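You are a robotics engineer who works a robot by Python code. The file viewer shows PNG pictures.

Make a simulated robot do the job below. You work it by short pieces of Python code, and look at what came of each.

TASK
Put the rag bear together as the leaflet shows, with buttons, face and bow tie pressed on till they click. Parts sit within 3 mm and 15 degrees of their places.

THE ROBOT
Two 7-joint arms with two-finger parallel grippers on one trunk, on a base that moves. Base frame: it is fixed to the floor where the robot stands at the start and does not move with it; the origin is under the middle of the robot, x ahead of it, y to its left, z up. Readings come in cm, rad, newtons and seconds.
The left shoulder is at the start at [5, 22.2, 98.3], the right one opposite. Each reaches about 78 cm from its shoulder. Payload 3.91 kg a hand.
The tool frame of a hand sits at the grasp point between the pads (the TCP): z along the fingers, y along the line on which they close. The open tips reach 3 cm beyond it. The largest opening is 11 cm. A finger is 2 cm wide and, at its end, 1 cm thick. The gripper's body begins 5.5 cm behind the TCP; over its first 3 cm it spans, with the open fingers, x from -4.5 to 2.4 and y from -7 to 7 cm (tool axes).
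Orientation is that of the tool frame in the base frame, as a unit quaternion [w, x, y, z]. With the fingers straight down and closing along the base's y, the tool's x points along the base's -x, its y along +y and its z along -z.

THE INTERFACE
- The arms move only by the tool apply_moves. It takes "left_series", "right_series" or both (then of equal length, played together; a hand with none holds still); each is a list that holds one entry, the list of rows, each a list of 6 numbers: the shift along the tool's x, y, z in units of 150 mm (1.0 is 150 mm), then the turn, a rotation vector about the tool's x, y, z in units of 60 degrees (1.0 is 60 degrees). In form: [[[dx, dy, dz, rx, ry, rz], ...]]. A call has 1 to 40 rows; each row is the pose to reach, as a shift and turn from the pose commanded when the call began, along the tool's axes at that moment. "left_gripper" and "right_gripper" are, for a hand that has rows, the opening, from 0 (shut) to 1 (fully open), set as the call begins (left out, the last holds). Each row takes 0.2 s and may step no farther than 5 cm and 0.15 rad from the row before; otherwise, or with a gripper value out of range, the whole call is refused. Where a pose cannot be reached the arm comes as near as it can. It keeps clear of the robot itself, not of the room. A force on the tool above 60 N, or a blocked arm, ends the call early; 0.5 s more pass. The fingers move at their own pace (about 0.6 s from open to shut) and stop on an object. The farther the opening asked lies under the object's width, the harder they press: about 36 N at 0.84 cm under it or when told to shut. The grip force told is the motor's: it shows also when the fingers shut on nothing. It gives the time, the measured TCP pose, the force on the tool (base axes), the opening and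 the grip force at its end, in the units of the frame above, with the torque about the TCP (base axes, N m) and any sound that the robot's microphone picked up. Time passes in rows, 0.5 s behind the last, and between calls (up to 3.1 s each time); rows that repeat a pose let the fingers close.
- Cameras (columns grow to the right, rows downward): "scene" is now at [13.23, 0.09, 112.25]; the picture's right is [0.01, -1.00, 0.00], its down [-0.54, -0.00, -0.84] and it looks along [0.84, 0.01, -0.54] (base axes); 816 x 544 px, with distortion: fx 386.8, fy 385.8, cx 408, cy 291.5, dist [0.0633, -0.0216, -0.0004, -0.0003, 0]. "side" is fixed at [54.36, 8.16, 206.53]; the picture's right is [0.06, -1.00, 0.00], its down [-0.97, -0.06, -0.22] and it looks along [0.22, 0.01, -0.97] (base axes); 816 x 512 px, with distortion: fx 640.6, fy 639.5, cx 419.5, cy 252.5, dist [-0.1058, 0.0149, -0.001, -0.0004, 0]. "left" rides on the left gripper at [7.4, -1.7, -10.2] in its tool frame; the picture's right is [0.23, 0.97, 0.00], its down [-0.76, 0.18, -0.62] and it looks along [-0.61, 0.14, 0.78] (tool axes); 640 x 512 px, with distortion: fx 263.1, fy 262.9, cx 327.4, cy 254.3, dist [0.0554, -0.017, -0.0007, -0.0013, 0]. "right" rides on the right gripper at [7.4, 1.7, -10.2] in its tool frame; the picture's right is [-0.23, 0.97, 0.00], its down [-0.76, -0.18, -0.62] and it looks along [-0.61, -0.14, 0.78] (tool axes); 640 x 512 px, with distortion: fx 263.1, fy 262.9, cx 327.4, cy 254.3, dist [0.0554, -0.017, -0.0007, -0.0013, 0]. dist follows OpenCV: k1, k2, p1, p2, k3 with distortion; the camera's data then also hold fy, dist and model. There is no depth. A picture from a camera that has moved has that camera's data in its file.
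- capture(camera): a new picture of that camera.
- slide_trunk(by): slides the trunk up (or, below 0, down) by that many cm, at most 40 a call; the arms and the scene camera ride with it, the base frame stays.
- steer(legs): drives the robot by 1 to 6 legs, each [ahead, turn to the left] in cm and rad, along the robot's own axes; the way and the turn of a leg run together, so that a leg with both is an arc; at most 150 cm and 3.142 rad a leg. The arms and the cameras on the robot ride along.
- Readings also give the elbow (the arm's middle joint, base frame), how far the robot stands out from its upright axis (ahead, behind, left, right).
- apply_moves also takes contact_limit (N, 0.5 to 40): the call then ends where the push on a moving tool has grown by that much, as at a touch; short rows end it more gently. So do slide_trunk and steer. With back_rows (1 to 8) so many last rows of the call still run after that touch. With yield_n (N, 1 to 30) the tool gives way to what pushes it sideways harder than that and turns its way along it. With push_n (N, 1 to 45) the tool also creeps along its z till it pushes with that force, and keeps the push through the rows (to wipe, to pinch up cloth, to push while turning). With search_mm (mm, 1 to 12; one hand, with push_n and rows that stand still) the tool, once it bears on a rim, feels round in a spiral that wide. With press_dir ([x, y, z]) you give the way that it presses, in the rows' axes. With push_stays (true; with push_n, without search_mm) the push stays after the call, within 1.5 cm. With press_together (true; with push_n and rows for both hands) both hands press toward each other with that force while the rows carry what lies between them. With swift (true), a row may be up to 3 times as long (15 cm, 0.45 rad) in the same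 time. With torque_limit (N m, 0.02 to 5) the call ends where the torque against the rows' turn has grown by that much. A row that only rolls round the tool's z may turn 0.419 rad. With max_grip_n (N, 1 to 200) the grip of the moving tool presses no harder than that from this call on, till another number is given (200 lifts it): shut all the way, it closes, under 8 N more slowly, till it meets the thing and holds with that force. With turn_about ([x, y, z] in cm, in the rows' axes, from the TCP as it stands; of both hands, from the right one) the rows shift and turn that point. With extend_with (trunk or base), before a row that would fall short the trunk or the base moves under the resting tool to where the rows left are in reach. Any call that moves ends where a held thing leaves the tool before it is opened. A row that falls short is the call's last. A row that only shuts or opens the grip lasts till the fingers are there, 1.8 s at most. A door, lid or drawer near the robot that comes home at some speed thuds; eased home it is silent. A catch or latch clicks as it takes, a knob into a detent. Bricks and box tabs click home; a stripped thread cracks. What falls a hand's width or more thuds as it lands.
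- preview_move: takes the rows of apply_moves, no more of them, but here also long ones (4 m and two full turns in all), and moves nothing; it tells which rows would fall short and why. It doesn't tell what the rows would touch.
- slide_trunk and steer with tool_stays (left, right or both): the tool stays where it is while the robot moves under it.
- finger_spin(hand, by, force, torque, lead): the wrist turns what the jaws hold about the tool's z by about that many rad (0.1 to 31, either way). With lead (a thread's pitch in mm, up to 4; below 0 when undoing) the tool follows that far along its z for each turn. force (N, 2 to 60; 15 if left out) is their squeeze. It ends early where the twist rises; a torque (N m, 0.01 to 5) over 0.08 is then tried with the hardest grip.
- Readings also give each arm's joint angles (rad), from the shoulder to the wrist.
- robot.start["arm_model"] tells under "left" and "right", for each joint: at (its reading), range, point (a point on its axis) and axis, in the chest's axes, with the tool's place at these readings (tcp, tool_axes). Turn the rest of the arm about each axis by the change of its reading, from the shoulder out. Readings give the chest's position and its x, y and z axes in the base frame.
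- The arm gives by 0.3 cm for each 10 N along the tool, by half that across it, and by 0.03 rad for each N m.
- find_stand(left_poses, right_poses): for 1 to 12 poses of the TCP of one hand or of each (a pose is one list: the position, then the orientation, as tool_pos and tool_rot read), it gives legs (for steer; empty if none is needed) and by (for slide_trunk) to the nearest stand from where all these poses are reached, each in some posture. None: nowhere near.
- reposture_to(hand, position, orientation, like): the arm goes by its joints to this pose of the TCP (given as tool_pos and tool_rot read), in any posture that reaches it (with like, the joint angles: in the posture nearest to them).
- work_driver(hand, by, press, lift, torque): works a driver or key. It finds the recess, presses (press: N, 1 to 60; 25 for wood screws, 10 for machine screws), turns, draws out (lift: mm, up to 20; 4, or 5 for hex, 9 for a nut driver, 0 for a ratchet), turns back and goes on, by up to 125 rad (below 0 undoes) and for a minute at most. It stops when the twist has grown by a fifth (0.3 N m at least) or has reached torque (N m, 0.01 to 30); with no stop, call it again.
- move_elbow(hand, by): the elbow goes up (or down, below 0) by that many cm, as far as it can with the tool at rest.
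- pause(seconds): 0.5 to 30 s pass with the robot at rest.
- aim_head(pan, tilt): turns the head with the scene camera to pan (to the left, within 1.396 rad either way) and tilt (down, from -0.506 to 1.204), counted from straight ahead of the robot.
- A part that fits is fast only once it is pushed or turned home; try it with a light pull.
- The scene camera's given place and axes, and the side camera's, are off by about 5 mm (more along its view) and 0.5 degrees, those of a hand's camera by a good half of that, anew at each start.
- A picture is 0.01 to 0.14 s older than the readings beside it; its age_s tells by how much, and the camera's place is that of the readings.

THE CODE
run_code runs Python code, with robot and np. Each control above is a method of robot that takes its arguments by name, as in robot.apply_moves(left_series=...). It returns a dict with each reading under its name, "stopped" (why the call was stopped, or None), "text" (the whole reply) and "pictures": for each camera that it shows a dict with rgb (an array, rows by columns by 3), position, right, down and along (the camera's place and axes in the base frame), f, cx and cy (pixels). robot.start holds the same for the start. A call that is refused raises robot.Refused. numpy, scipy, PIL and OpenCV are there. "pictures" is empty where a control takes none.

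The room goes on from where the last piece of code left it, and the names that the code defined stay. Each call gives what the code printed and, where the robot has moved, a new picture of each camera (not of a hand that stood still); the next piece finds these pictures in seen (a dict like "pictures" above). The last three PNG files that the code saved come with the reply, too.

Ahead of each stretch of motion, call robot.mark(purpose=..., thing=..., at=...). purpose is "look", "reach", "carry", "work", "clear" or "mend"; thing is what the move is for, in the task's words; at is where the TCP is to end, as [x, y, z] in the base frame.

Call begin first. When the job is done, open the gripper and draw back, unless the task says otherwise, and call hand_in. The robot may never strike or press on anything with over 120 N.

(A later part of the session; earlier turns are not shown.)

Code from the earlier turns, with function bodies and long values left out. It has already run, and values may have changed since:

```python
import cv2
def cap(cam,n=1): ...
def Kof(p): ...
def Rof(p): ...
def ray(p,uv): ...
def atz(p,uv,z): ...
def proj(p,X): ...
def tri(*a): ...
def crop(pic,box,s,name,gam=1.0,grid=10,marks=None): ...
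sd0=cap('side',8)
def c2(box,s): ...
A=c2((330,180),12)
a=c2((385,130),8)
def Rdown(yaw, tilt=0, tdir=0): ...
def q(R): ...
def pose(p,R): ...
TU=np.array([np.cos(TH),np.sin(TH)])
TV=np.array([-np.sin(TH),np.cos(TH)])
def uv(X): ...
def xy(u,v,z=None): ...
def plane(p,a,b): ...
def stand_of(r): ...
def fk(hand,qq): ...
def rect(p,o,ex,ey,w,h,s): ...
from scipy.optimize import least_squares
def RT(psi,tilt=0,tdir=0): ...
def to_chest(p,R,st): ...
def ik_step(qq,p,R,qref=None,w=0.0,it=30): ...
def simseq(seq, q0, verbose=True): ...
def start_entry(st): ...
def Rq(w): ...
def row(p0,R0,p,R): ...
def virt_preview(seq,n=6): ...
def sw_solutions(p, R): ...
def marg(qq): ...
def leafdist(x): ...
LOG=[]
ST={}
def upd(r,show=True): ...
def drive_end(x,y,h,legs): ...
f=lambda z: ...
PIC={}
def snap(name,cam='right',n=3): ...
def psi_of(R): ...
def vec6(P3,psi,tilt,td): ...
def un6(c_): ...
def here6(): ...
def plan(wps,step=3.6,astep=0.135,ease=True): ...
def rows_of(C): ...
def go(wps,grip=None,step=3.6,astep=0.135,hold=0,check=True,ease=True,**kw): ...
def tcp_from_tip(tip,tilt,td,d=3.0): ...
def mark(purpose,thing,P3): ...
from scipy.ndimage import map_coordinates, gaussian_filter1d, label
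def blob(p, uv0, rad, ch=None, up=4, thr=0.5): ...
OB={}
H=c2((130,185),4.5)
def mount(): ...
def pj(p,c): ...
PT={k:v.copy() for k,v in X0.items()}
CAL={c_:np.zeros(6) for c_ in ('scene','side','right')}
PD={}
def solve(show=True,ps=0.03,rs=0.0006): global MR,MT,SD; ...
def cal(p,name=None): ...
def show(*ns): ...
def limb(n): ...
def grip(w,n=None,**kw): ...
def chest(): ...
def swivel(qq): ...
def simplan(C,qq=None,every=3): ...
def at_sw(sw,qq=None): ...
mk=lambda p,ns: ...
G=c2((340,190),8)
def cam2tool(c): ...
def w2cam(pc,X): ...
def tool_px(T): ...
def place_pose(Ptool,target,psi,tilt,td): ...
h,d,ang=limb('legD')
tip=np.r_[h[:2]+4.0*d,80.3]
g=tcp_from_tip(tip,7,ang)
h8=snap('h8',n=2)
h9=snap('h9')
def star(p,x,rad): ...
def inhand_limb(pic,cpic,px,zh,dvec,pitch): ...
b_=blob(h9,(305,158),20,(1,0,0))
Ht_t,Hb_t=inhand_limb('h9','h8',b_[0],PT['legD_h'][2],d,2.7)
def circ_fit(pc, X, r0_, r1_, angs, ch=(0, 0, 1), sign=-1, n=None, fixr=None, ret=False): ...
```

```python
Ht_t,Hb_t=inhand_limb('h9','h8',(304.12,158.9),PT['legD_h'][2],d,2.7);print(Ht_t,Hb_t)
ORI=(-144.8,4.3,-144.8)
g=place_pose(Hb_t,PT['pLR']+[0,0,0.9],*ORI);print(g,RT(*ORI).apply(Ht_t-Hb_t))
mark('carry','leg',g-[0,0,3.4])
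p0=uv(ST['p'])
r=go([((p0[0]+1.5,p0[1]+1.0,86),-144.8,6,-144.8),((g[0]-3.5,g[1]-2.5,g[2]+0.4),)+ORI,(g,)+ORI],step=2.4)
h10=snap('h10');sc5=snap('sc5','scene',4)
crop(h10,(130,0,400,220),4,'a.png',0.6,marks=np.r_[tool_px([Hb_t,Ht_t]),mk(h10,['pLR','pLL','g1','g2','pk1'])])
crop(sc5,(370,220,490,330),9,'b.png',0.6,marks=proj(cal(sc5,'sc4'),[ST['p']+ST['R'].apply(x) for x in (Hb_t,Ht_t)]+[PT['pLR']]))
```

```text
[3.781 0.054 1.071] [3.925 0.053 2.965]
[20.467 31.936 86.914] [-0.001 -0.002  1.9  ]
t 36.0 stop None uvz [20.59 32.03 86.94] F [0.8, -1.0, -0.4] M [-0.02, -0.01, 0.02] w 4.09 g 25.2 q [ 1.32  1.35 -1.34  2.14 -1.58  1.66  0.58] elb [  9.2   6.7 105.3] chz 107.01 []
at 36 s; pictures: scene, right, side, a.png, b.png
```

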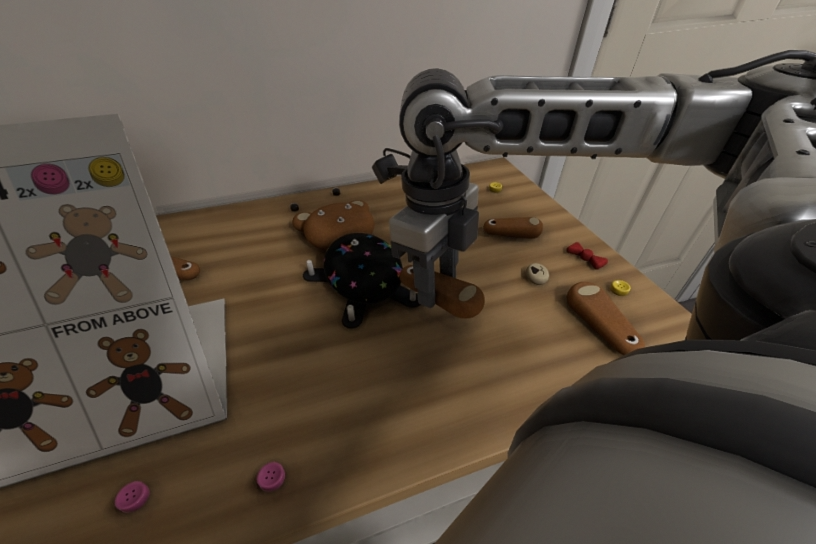

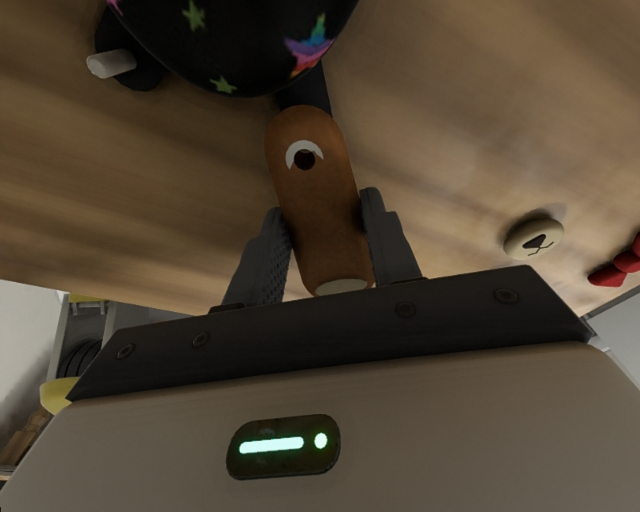

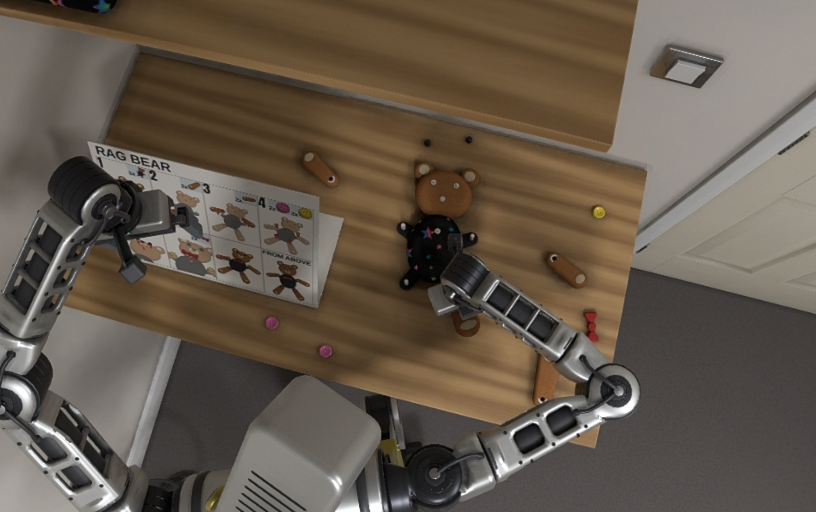

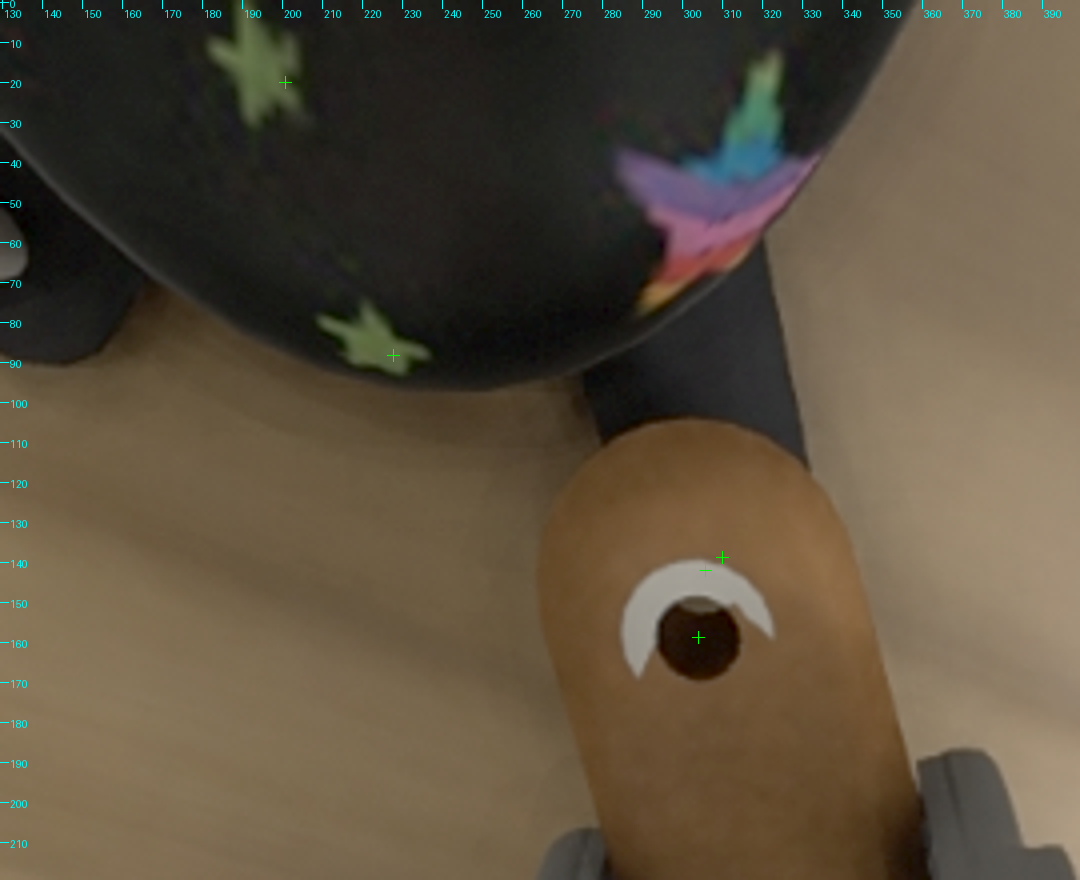

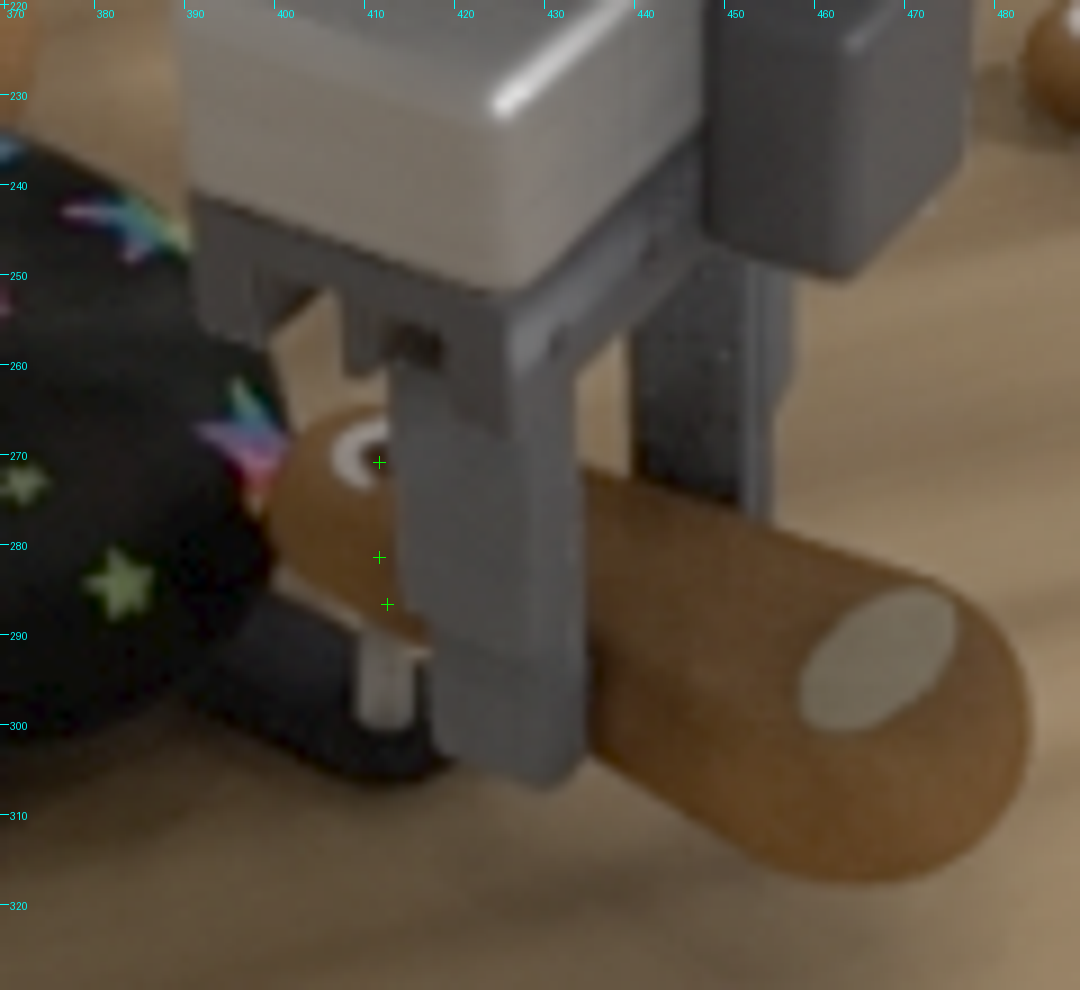

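```python
def post_top(pn,n,X=None):
    pc=cal(PIC[pn],pn);X=PT[n] if X is None else X;v_=(X-pc['position'])[:2];a0=np.degrees(np.arctan2(v_@TV,v_@TU))
    o=circ_fit(pc,X-[0,0,0.06],0.15,0.62,np.arange(a0-95,a0+96,8),fixr=0.375);return tuple(proj(pc,o[0]+[0,0,0.06])[0]),o[2]
Z=c2((130,0),4)
OB[('h10','g1')]=(star(h10,(222.5,85),17),.5);OB[('h10','g2')]=(star(h10,(193.5,16),17),.9)
for n,x7,x10 in (('rb1',Z(672,270),Z(615,150)),('rb2',Z(846,300),Z(818,154)),('rb3',Z(800,200),Z(777,50)),('rb4',Z(682,426),Z(637,313))):
    OB[('h7',n)]=(x7,.8);OB[('h10',n)]=(x10,.8)
solve(ps=0.1,rs=0.002)
for pn,n in (('h10','pLL'),('h7','pLL'),('h7','pLR'),('h5','pLL'),('h1','pLL'),('h1','pAL')):
    o=post_top(pn,n);print(pn,n,np.round(o[0],1),o[1],np.round(OB.get((pn,n),[0])[0],1))
    if pn=='h10':OB[(pn,n)]=(o[0],.6)
solve(ps=0.1,rs=0.002)
def offset(pn,Ptool,X):
    # world vector from the held point to X, both as this picture sees them
    pc=cal(PIC[pn],pn);d_=CAL['right'];c=(MR.inv().apply(Ptool-MT)-d_[:3])@cv2.Rodrigues(d_[3:])[0]
    v_=X-(pc['position']+Rof(pc)@c);return np.array([v_[:2]@TU,v_[:2]@TV,v_[2]])
Ht_t,Hb_t=inhand_limb('h9','h8',(304.12,158.9),PT['legD_h'][2],d,2.7)
print('offset',offset('h10',Hb_t,PT['pLR']),PD['h10'],'by reading',uv(PT['pLR'])-uv(ST['p']+ST['R'].apply(Hb_t)));show('pLR','pLL')
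crop(h10,(70,0,350,170),4.5,'a.png',0.6,marks=np.r_[tool_px([Hb_t,Ht_t]),proj(cal(h10,'h10'),[PT[n] for n in ['pLR','pLL','g1','g2','rb1','rb2','rb3']])])
```

```text
{'scene': array([-0.13,  0.48, -0.69,  0.29,  0.09,  0.23]), 'side': array([ 0.16, -0.09,  0.56,  0.14,  0.13, -0.08]), 'right': array([ 0.09,  0.06, -0.04,  0.04,  0.09, -0.21])} fing [0.98 3.02 0.04] 1.3
big: [('h7', 'rb2', [-1.0, 0.1]), ('sc0', 'earR', [-1.1, 0.2])]
h10 pLL [95.9 67. ] 0.006 0
h7 pLL [147.7  98.4] 0.01 [146.   98.2]
h7 pLR [314.1 157.2] 0.007 [314.3 157.2]
h5 pLL [197.8 302.8] 0.014 [197.4 303. ]
h1 pLL [142.8 246.3] 0.01 [142.4 246.1]
h1 pAL [236.  217.9] 0.009 [236.4 218.3]
{'scene': array([-0.13,  0.49, -0.68,  0.29,  0.09,  0.23]), 'side': array([ 0.15, -0.08,  0.57,  0.14,  0.14, -0.08]), 'right': array([ 0.09,  0.07, -0.03,  0.06,  0.09, -0.23])} fing [0.98 3.02 0.04] 1.3
big: [('sc0', 'earR', [-1.1, 0.2])]
offset [-0.058 -0.009 -0.92 ] [ 0.135  0.063  0.011 -0.     0.     0.   ] by reading [-0.069 -0.05  -0.91 ]
pLR [23.52 34.06 82.72] [0.07 0.07 0.15]
pLL [22.72 43.01 82.72] [0.07 0.07 0.14]
at 36 s; pictures: a.png
```

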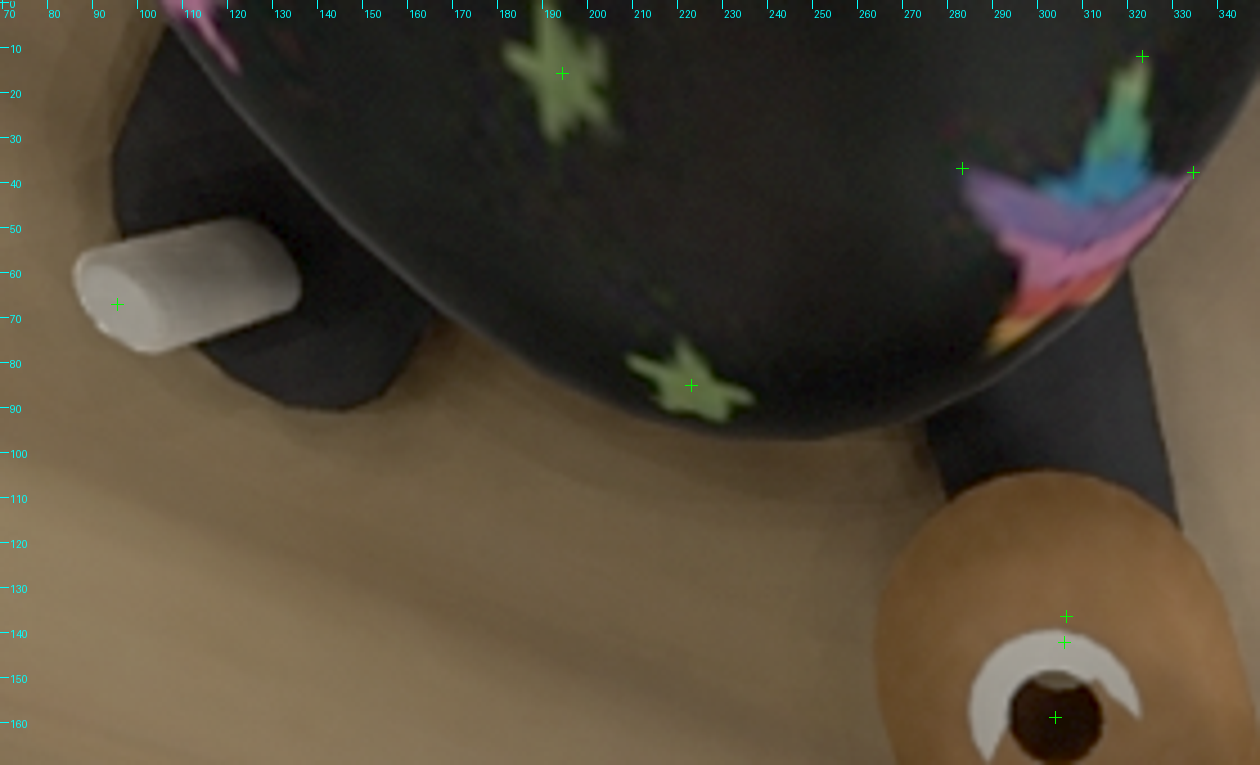

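```python
def w3(v_): return np.r_[v_[0]*TU+v_[1]*TV,v_[2]]
def rel(ds,grip=None,**kw):
    rows=[[float(x) for x in np.r_[ST['R'].inv().apply(w3(v_))/15,0,0,0]] for v_ in ds]
    if grip is not None: kw['right_gripper']=grip/11.
    r=robot.apply_moves(right_series=[rows],**kw);LOG.append(r);return upd(r)
def down(o,total,first=0.4,step=0.45):
    zs=np.r_[first,np.linspace(first,total,int(np.ceil((total-first)/step))+1)[1:]];return [(o[0],o[1],-z) for z in zs]
mark('carry','leg',uv(ST['p'])-[0,0,3.4])
r=rel(down((-0.06,-0.02),3.35),contact_limit=4)
h11=snap('h11');sc6=snap('sc6','scene',3)
crop(h11,(200,60,420,300),4,'a.png',0.6,marks=tool_px([Hb_t,Ht_t]))
crop(sc6,(370,240,490,350),9,'b.png',0.6)
```

```text
t 37.9 stop None uvz [20.39 31.94 83.57] F [-1.0, 0.2, -0.1] M [0.02, -0.01, 0.01] w 4.09 g 24.6 q [ 1.24  1.35 -1.38  2.13 -1.65  1.57  0.57] elb [  9.2   6.9 104.5] chz 107.0 []
at 38 s; pictures: scene, right, side, a.png, b.png
```

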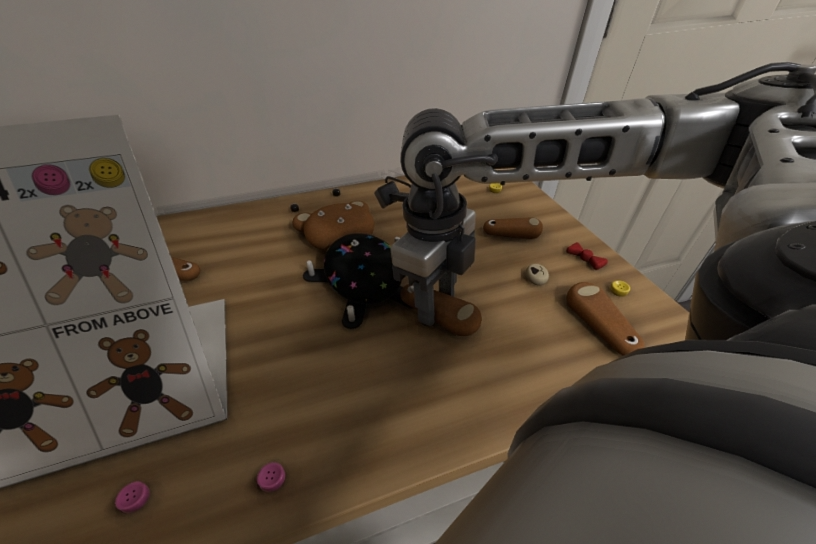

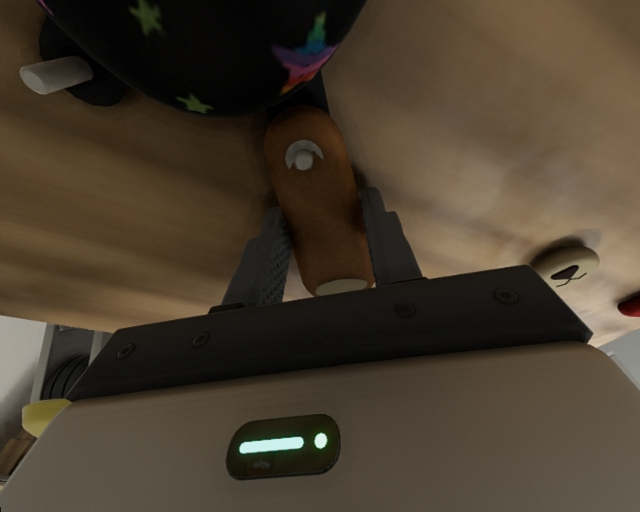

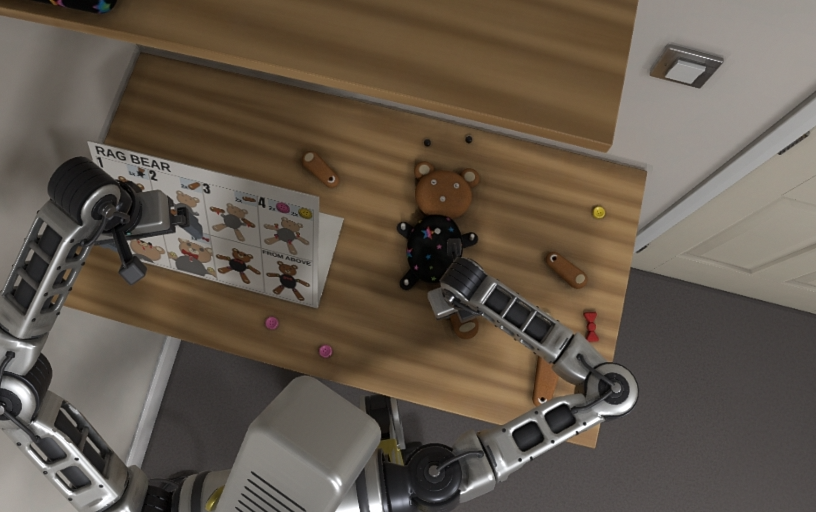

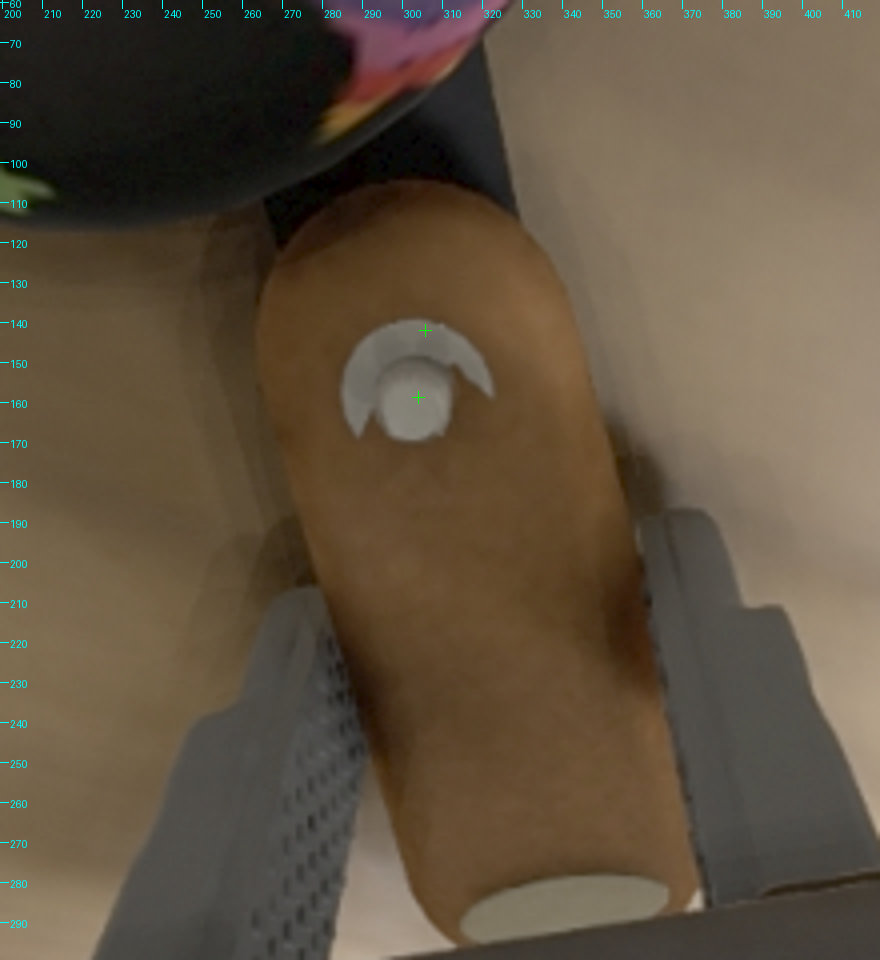

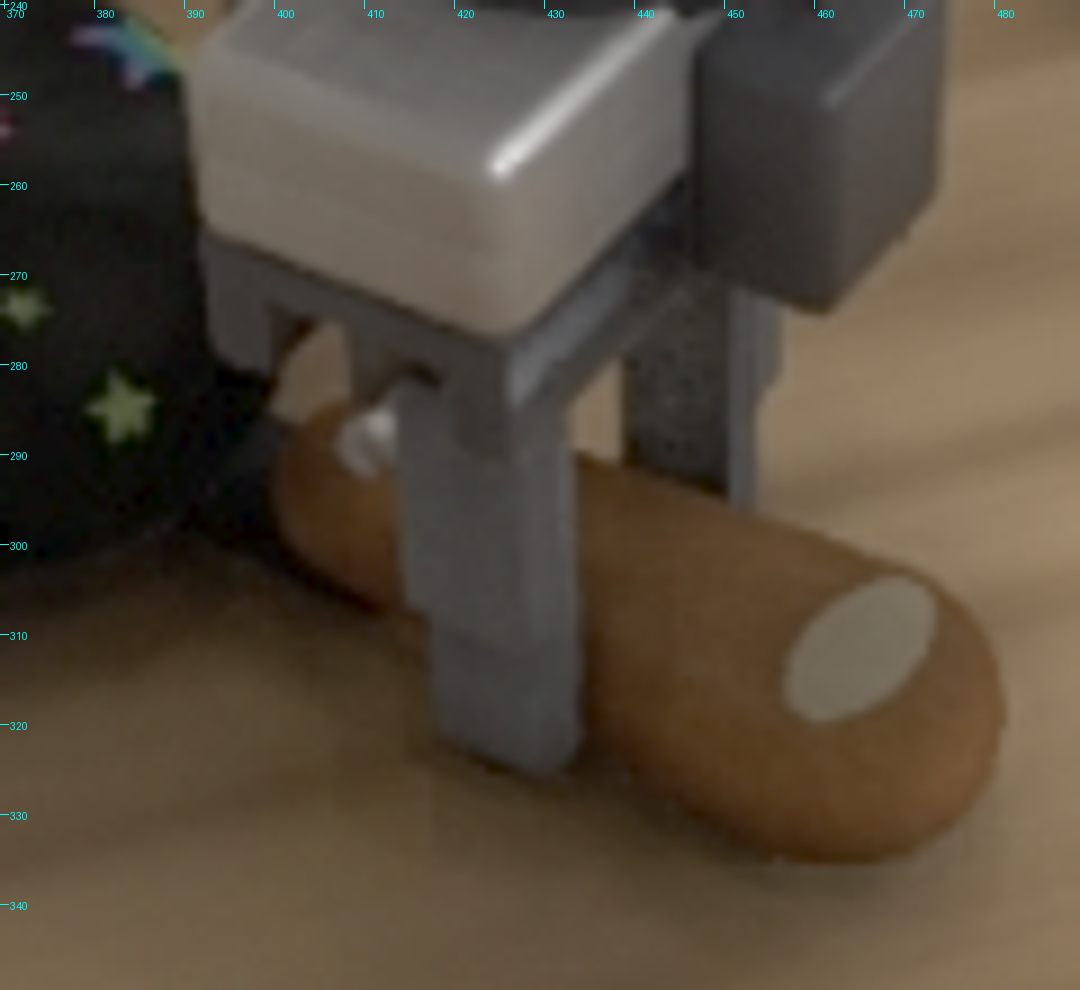

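```python
def go(wps,grip=None,step=3.6,astep=0.135,hold=0,check=True,ease=True,wait=False,sim=False,**kw):
    C=plan(wps,step,astep,ease);rows=rows_of(C);rows+= [rows[-1]]*hold
    if sim: simplan(C,every=sim);print(len(rows),robot.preview_move(right_series=[rows])['text']);return
    if wait: rows=[[0.]*6]+rows
    if check:
        pv=robot.preview_move(right_series=[rows])['text']
        if 'every row is in reach' not in pv: print('NOT MOVED:',len(rows),pv);return None
    if grip is not None: kw['right_gripper']=grip/11.
    r=robot.apply_moves(right_series=[rows],**kw);ST['psi']=C[-1][3];LOG.append(r)
    return upd(r)
h,d,ang=limb('legR');print(ang)
tip=np.r_[h[:2]+3.9*d,80.4];g=tcp_from_tip(tip,10,ang+180);p0=uv(ST['p'])
wps=[((p0[0],p0[1],87.3),-144.8,3,-144.8),((16,21,89),-75,5,180),((g[0],g[1],87.5),ang-2,10,180),(g,ang,10,ang+180)]
go(wps,sim=4,astep=0.14)
```

```text
0.1380488567866397
0 [  20.   32.   86. -145.   -3.   -2.] [ 1.28  1.37 -1.34  2.16 -1.61  1.61  0.58] sw 91 elb [  9.   7. 105.] 0.0
4 [  19.   28.   89. -118.   -3.   -0.] [ 1.32  1.57 -1.3   2.22 -1.51  1.63 -0.01] sw 91 elb [  4.   3. 107.] 0.0
8 [ 17.  23.  89. -87.  -4.  -0.] [ 1.32  1.76 -1.31  2.25 -1.47  1.6  -0.7 ] sw 88 elb [ -1.   1. 108.] 0.0
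12 [ 15.  19.  89. -57.  -6.   0.] [ 1.33  1.92 -1.35  2.25 -1.44  1.59 -1.4 ] sw 85 elb [ -6.   0. 109.] 0.0
16 [ 13.  15.  89. -26.  -8.   0.] [ 1.34  2.05 -1.4   2.23 -1.43  1.6  -2.09] sw 83 elb [ -9.   0. 110.] 0.0
20 [ 12.  12.  85.  -0. -10.  -0.] [ 1.33  2.1  -1.56  2.19 -1.5   1.49 -2.64] sw 78 elb [-11.   0. 110.] 0.0
21 [ 12.  12.  83.   0. -10.  -0.] [ 1.32  2.08 -1.61  2.18 -1.53  1.44 -2.65] sw 76 elb [-10.   0. 110.] 0.0
22 every row is in reach
at 38 s; pictures: scene, side
```

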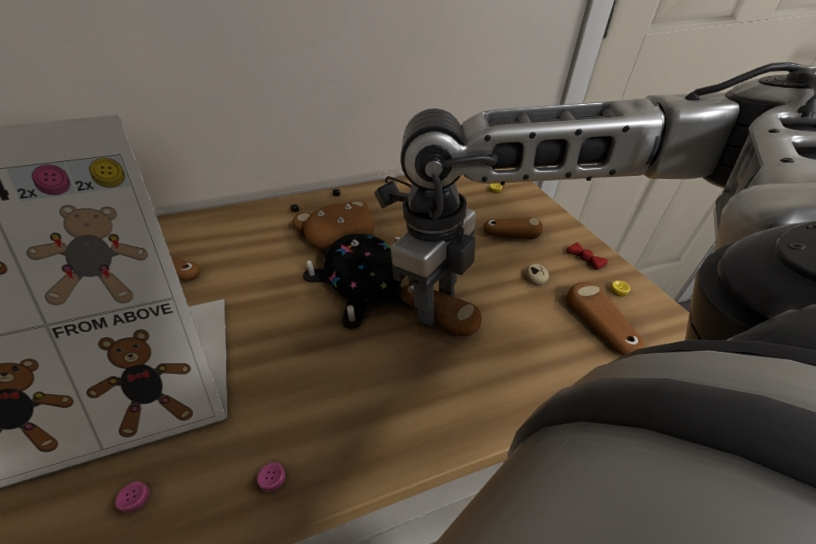

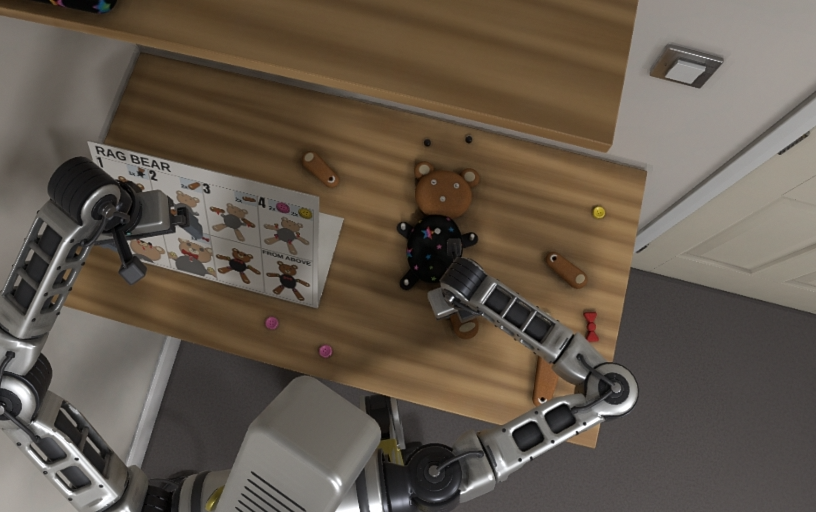

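```python
def release(thing,w,dz=3.8,side=(0,0)):
    p0=uv(ST['p']);mark('clear',thing,p0+[side[0],side[1],dz])
    return rel([(0,0,0),(0,0,dz*0.35),(side[0]*.5,side[1]*.5,dz*0.75),(side[0],side[1],dz)],grip=w)
release('leg',6.5)
h12=snap('h12',n=2)
mark('reach','leg',g)
r=go([((16,21,88.5),-75,5,180),((g[0],g[1],87.3),ang-3,10,180),(g,ang,10,ang+180)],astep=0.14,step=3.0)
h13=snap('h13',n=2)
crop(h12,(60,0,420,300),3,'a.png',0.6,grid=20,marks=mk(h12,['pLR','pLL','g1']))
crop(h13,(230,100,420,320),4,'b.png',0.7,marks=mk(h13,['legR_h','legR_p']))
```

```text
t 39.4 stop None uvz [20.48 32.   87.35] F [0.2, -1.2, 1.4] M [0.0, -0.04, 0.01] w 6.49 g 0.1 q [ 1.31  1.36 -1.31  2.15 -1.57  1.67  0.58] elb [  9.3   6.9 105.2] chz 107.0 []
t 44.1 stop None uvz [11.39 11.99 83.41] F [-0.5, -0.3, -0.3] M [0.0, -0.03, 0.02] w 6.49 g 0.0 q [ 1.36  2.09 -1.63  2.19 -1.54  1.46 -2.64] elb [-10.9   0.  109.5] chz 106.85 []
at 44 s; pictures: scene, right, side, a.png, b.png
```

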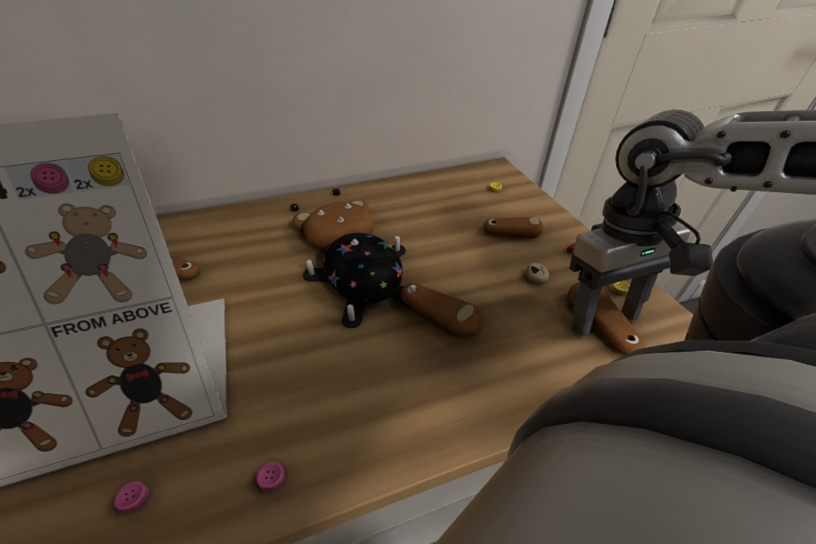

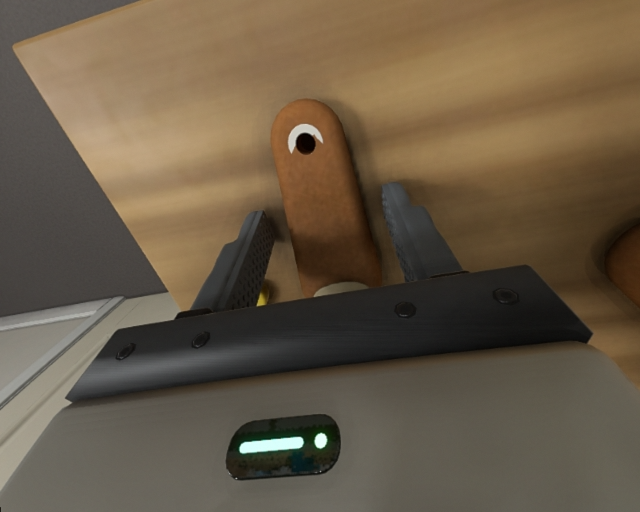

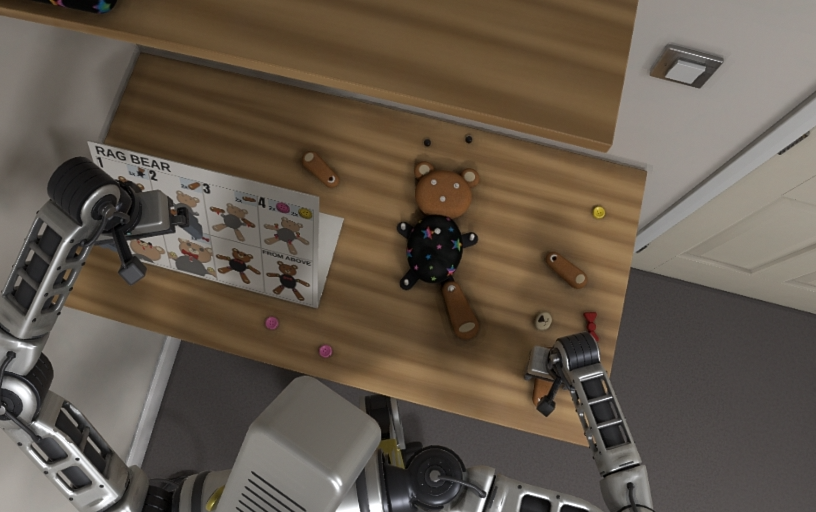

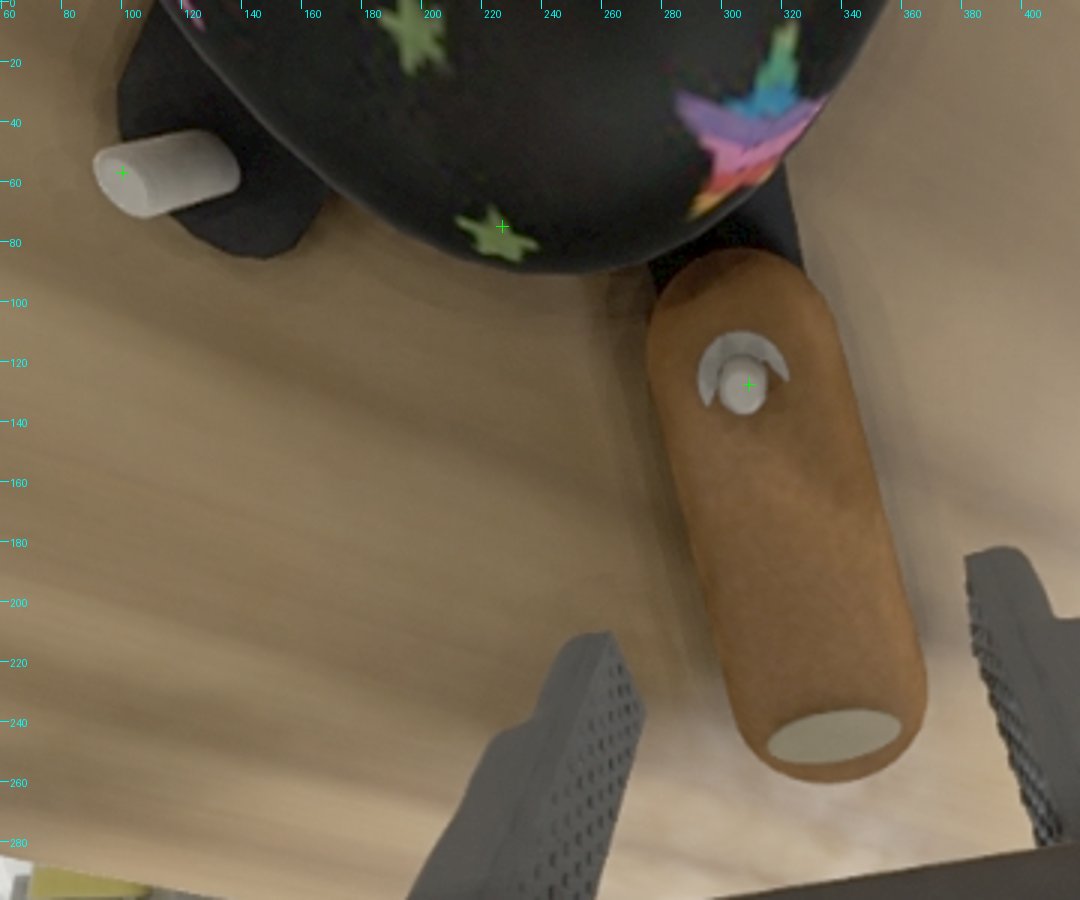

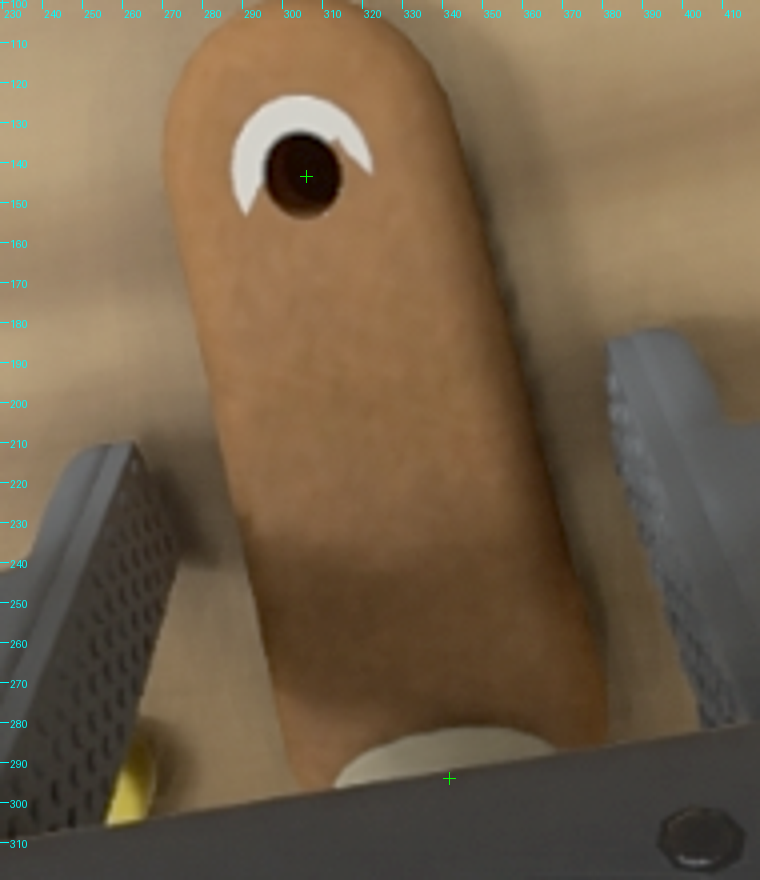

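```python
r=grip(3.3,28)
h14=snap('h14');sd2=snap('sd2','side',4)
def bear_shift(p,ref=sd0):
    out=[]
    for n,rad in (('sEL',5),('sER',5),('sNose',5),('sBow',5),('g1',4),('pk1',4),('bl1',4),('earL',8),('earR',8),('pLL',5),('pAL',5),('pAR',5),('y1',9),('eyeR',6)):
        u,v=np.round(proj(cal(sd0),PT0[n])[0]).astype(int);f=lambda P_:cv2.cvtColor(P_['avg'][v-rad:v+rad+1,u-rad:u+rad+1],cv2.COLOR_RGB2GRAY)
        try:
            cc,W=cv2.findTransformECC(f(ref),f(p),np.eye(2,3,dtype=np.float32),cv2.MOTION_TRANSLATION,(3,50,1e-5),None,1)
            if cc>0.9: dd=uv(atz(cal(sd0),(u+W[0,2],v+W[1,2]),83))-uv(atz(cal(sd0),(u,v),83));out.append((n,round(dd[0],2),round(dd[1],2)))
        except Exception: pass
    print(' '.join(f'{n}({a_:.2f},{b_:.2f})' for n,a_,b_ in out))
PT0={k:v.copy() for k,v in PT.items()};bear_shift(sd2)
def ring(pn,cn_,X,an):
    pc=cal(PIC[cn_],cn_);pc['avg']=PIC[pn]['avg'];o=circ_fit(pc,X,0.55,1.0,np.arange(an-85,an+86,5));return tuple(proj(pc,o[0])[0]),o[1],o[2]
o=ring('h13','h13',PT['legR_h'],180);print(o);OB[('h13','legR_h')]=(o[0],.3)
OB[('h13','tFR')]=((13.5,46.5),1.5)
OB[('h12','g1')]=(star(h12,(225,78),17),.5)
solve(ps=0.1,rs=0.002)
for n in ('pLL','pLR'):
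    o=post_top('h12',n);print(o)
    if n=='pLL': OB[('h12',n)]=(o[0],.5)
o=ring('h14','h13',PT['legR_h'],180);print(o)
Ht_t,Hb_t=inhand_limb('h14','h13',o[0],PT['legR_h'][2],d,2.7);print(Ht_t,Hb_t,psi_of(ST['R']))
ORI=(-204.8,12.7,-24.8)
g=place_pose(Hb_t,PT['pLL']+[0,0,0.9],*ORI);print(g,RT(*ORI).apply(Ht_t-Hb_t));p0=uv(ST['p'])
wps=[((p0[0],p0[1]+.5,87),-3,10,177),((14,27,89),-100,11,80),((g[0]-1,g[1]-2,g[2]+1),-197,12.5,-17),(g,)+ORI]
go(wps,sim=4,astep=0.14)
```

```text
t 45.5 stop None uvz [11.41 12.   83.41] F [0.4, 0.2, -0.5] M [0.03, -0.01, 0.0] w 4.07 g 25.1 q [ 1.36  2.09 -1.63  2.19 -1.54  1.46 -2.64] elb [-10.9   0.  109.5] chz 106.83 []
sEL(-0.00,0.00) sER(0.01,0.00) sNose(-0.00,-0.01) sBow(-0.01,0.00) g1(0.00,-0.01) pk1(0.00,-0.01) bl1(-0.01,-0.01) earL(-0.01,0.00) earR(-0.00,0.00) pLL(0.03,-0.00) pAL(0.00,-0.01) pAR(-0.02,-0.00) y1(-0.01,0.01) eyeR(-0.00,0.00)
((np.float64(305.1034843487667), np.float64(143.34259313658137)), np.float64(0.783), 0.002)
{'scene': array([-0.13,  0.5 , -0.73,  0.3 ,  0.1 ,  0.25]), 'side': array([ 0.17, -0.05,  0.47,  0.15,  0.13, -0.06]), 'right': array([ 0.12,  0.08, -0.08,  0.09,  0.04, -0.25])} fing [0.98 3.01 0.05] 1.3
big: [('h13', 'tFR', [-1.1, 1.0]), ('sc0', 'earR', [-1.1, 0.2])]
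((np.float64(100.5214444206409), np.float64(60.92309711666954)), 0.007)
((np.float64(306.9981862227014), np.float64(130.1490291518155)), 0.005)
((np.float64(302.97127179871063), np.float64(144.05308554275234)), np.float64(0.796), 0.004)
[4.05  0.002 2.264] [3.641 0.01  4.12 ] (np.float64(-0.19062538986966082), np.float64(9.77465970795284), np.float64(181.24197668408806))
[18.654 44.901 86.861] [-0.002  0.012  1.9  ]
0 [ 11.  12.  86.  -1. -10.   0.] [ 1.38  2.1  -1.56  2.2  -1.49  1.54 -2.62] sw 81 elb [-11.   0. 109.] 0.0
4 [ 12.  17.  88. -31.  -7.   5.] [ 1.41  2.08 -1.46  2.28 -1.38  1.55 -1.99] sw 85 elb [-10.  -0. 109.] 0.0
8 [ 13.  21.  89. -62.  -3.   9.] [ 1.41  2.01 -1.42  2.36 -1.37  1.46 -1.31] sw 86 elb [ -8.   0. 109.] 0.0
12 [ 14.  26.  89. -93.   1.  11.] [ 1.4   1.9  -1.39  2.43 -1.43  1.38 -0.59] sw 87 elb [ -5.   0. 109.] 0.0
16 [  15.   31.   89. -124.    5.    9.] [ 1.38  1.71 -1.36  2.48 -1.55  1.38  0.22] sw 89 elb [  0.   2. 108.] 0.0
20 [  16.   35.   89. -155.    9.    5.] [ 1.38  1.43 -1.35  2.49 -1.71  1.52  1.04] sw 92 elb [  8.   5. 106.] 0.0
24 [  17.   41.   88. -186.   12.   -2.] [ 1.39  1.09 -1.38  2.38 -1.81  1.7   1.78] sw 95 elb [ 15.  12. 104.] 0.0
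27 [  19.   45.   87. -205.   12.   -5.] [ 1.38  0.88 -1.41  2.21 -1.85  1.78  2.14] sw 96 elb [ 18.  18. 103.] 0.0
28 right hand would fall short: row 25, 26, 27, 28 (row 25: joint 7 at its end (1 is at the shoulder); short by 0.4 cm and 1.518 rad; another posture of the arm reaches the last pose; with extend_with the robot looks for a place from which the rows are in reach)
at 46 s; pictures: scene, right, side
```

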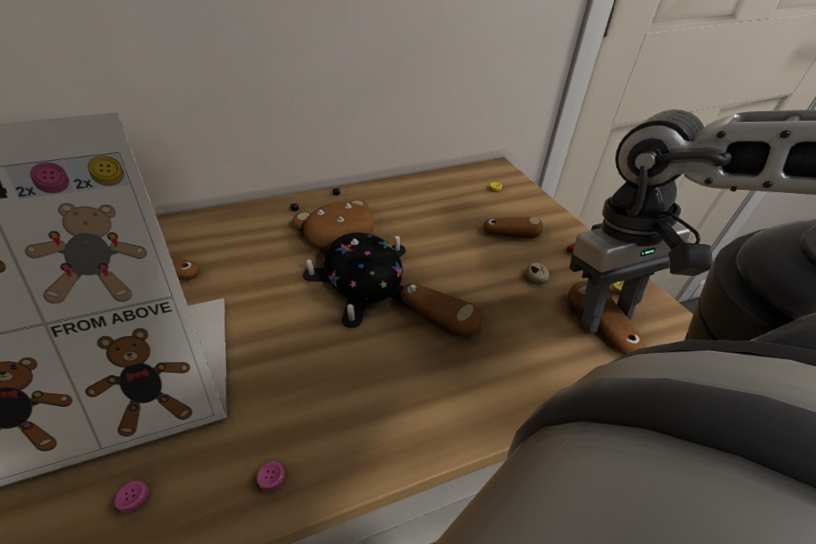

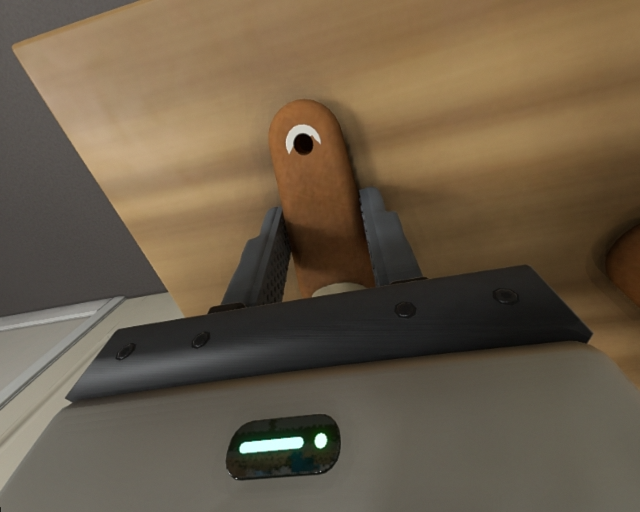

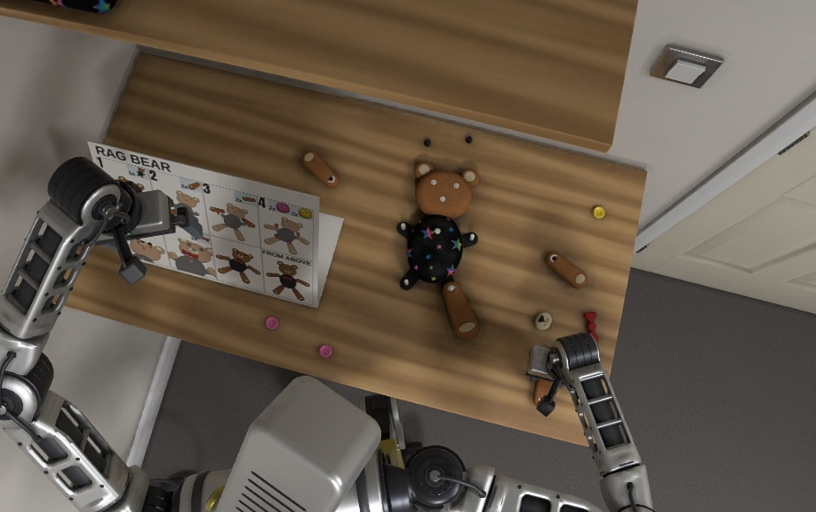

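```python
def rows_of(C):
    rows=np.array([row(ST['p'],ST['R'],*un6(c_)) for c_ in C])
    for i in range(1,len(rows)):
        v_=rows[i,3:];n=np.linalg.norm(v_)
        if n>1e-6:
            alt=v_*(1-6/n)
            if np.linalg.norm(alt-rows[i-1,3:])<np.linalg.norm(v_-rows[i-1,3:]): rows[i,3:]=alt
    return rows.tolist()
wps=[((p0[0],p0[1]+.5,87),-3,10,177),((16.5,27,89),-100,11,80),((g[0],g[1]-2,g[2]+1.2),-197,12.5,-17),(g,)+ORI]
mark('carry','leg',g-[0,0,3.4])
r=go(wps,astep=0.138,step=2.4)
if r:
  h15=snap('h15');sc7=snap('sc7','scene',3)
  crop(h15,(220,0,520,220),4,'a.png',0.6,marks=np.r_[tool_px([Hb_t,Ht_t]),mk(h15,['pLR','pLL','g1','g2','pk1'])])
  crop(h15,(275,115,335,175),12,'b.png',0.6,marks=np.r_[tool_px([Hb_t,Ht_t]),mk(h15,['pLL'])])
```

```text
t 51.7 stop None uvz [18.61 44.96 87.01] F [0.7, -0.1, 0.9] M [0.0, -0.01, 0.0] w 4.07 g 24.6 q [ 1.36  0.88 -1.4   2.22 -1.86  1.78  2.14] elb [ 17.7  17.9 103.2] chz 107.02 []
at 52 s; pictures: scene, right, side, a.png, b.png
```

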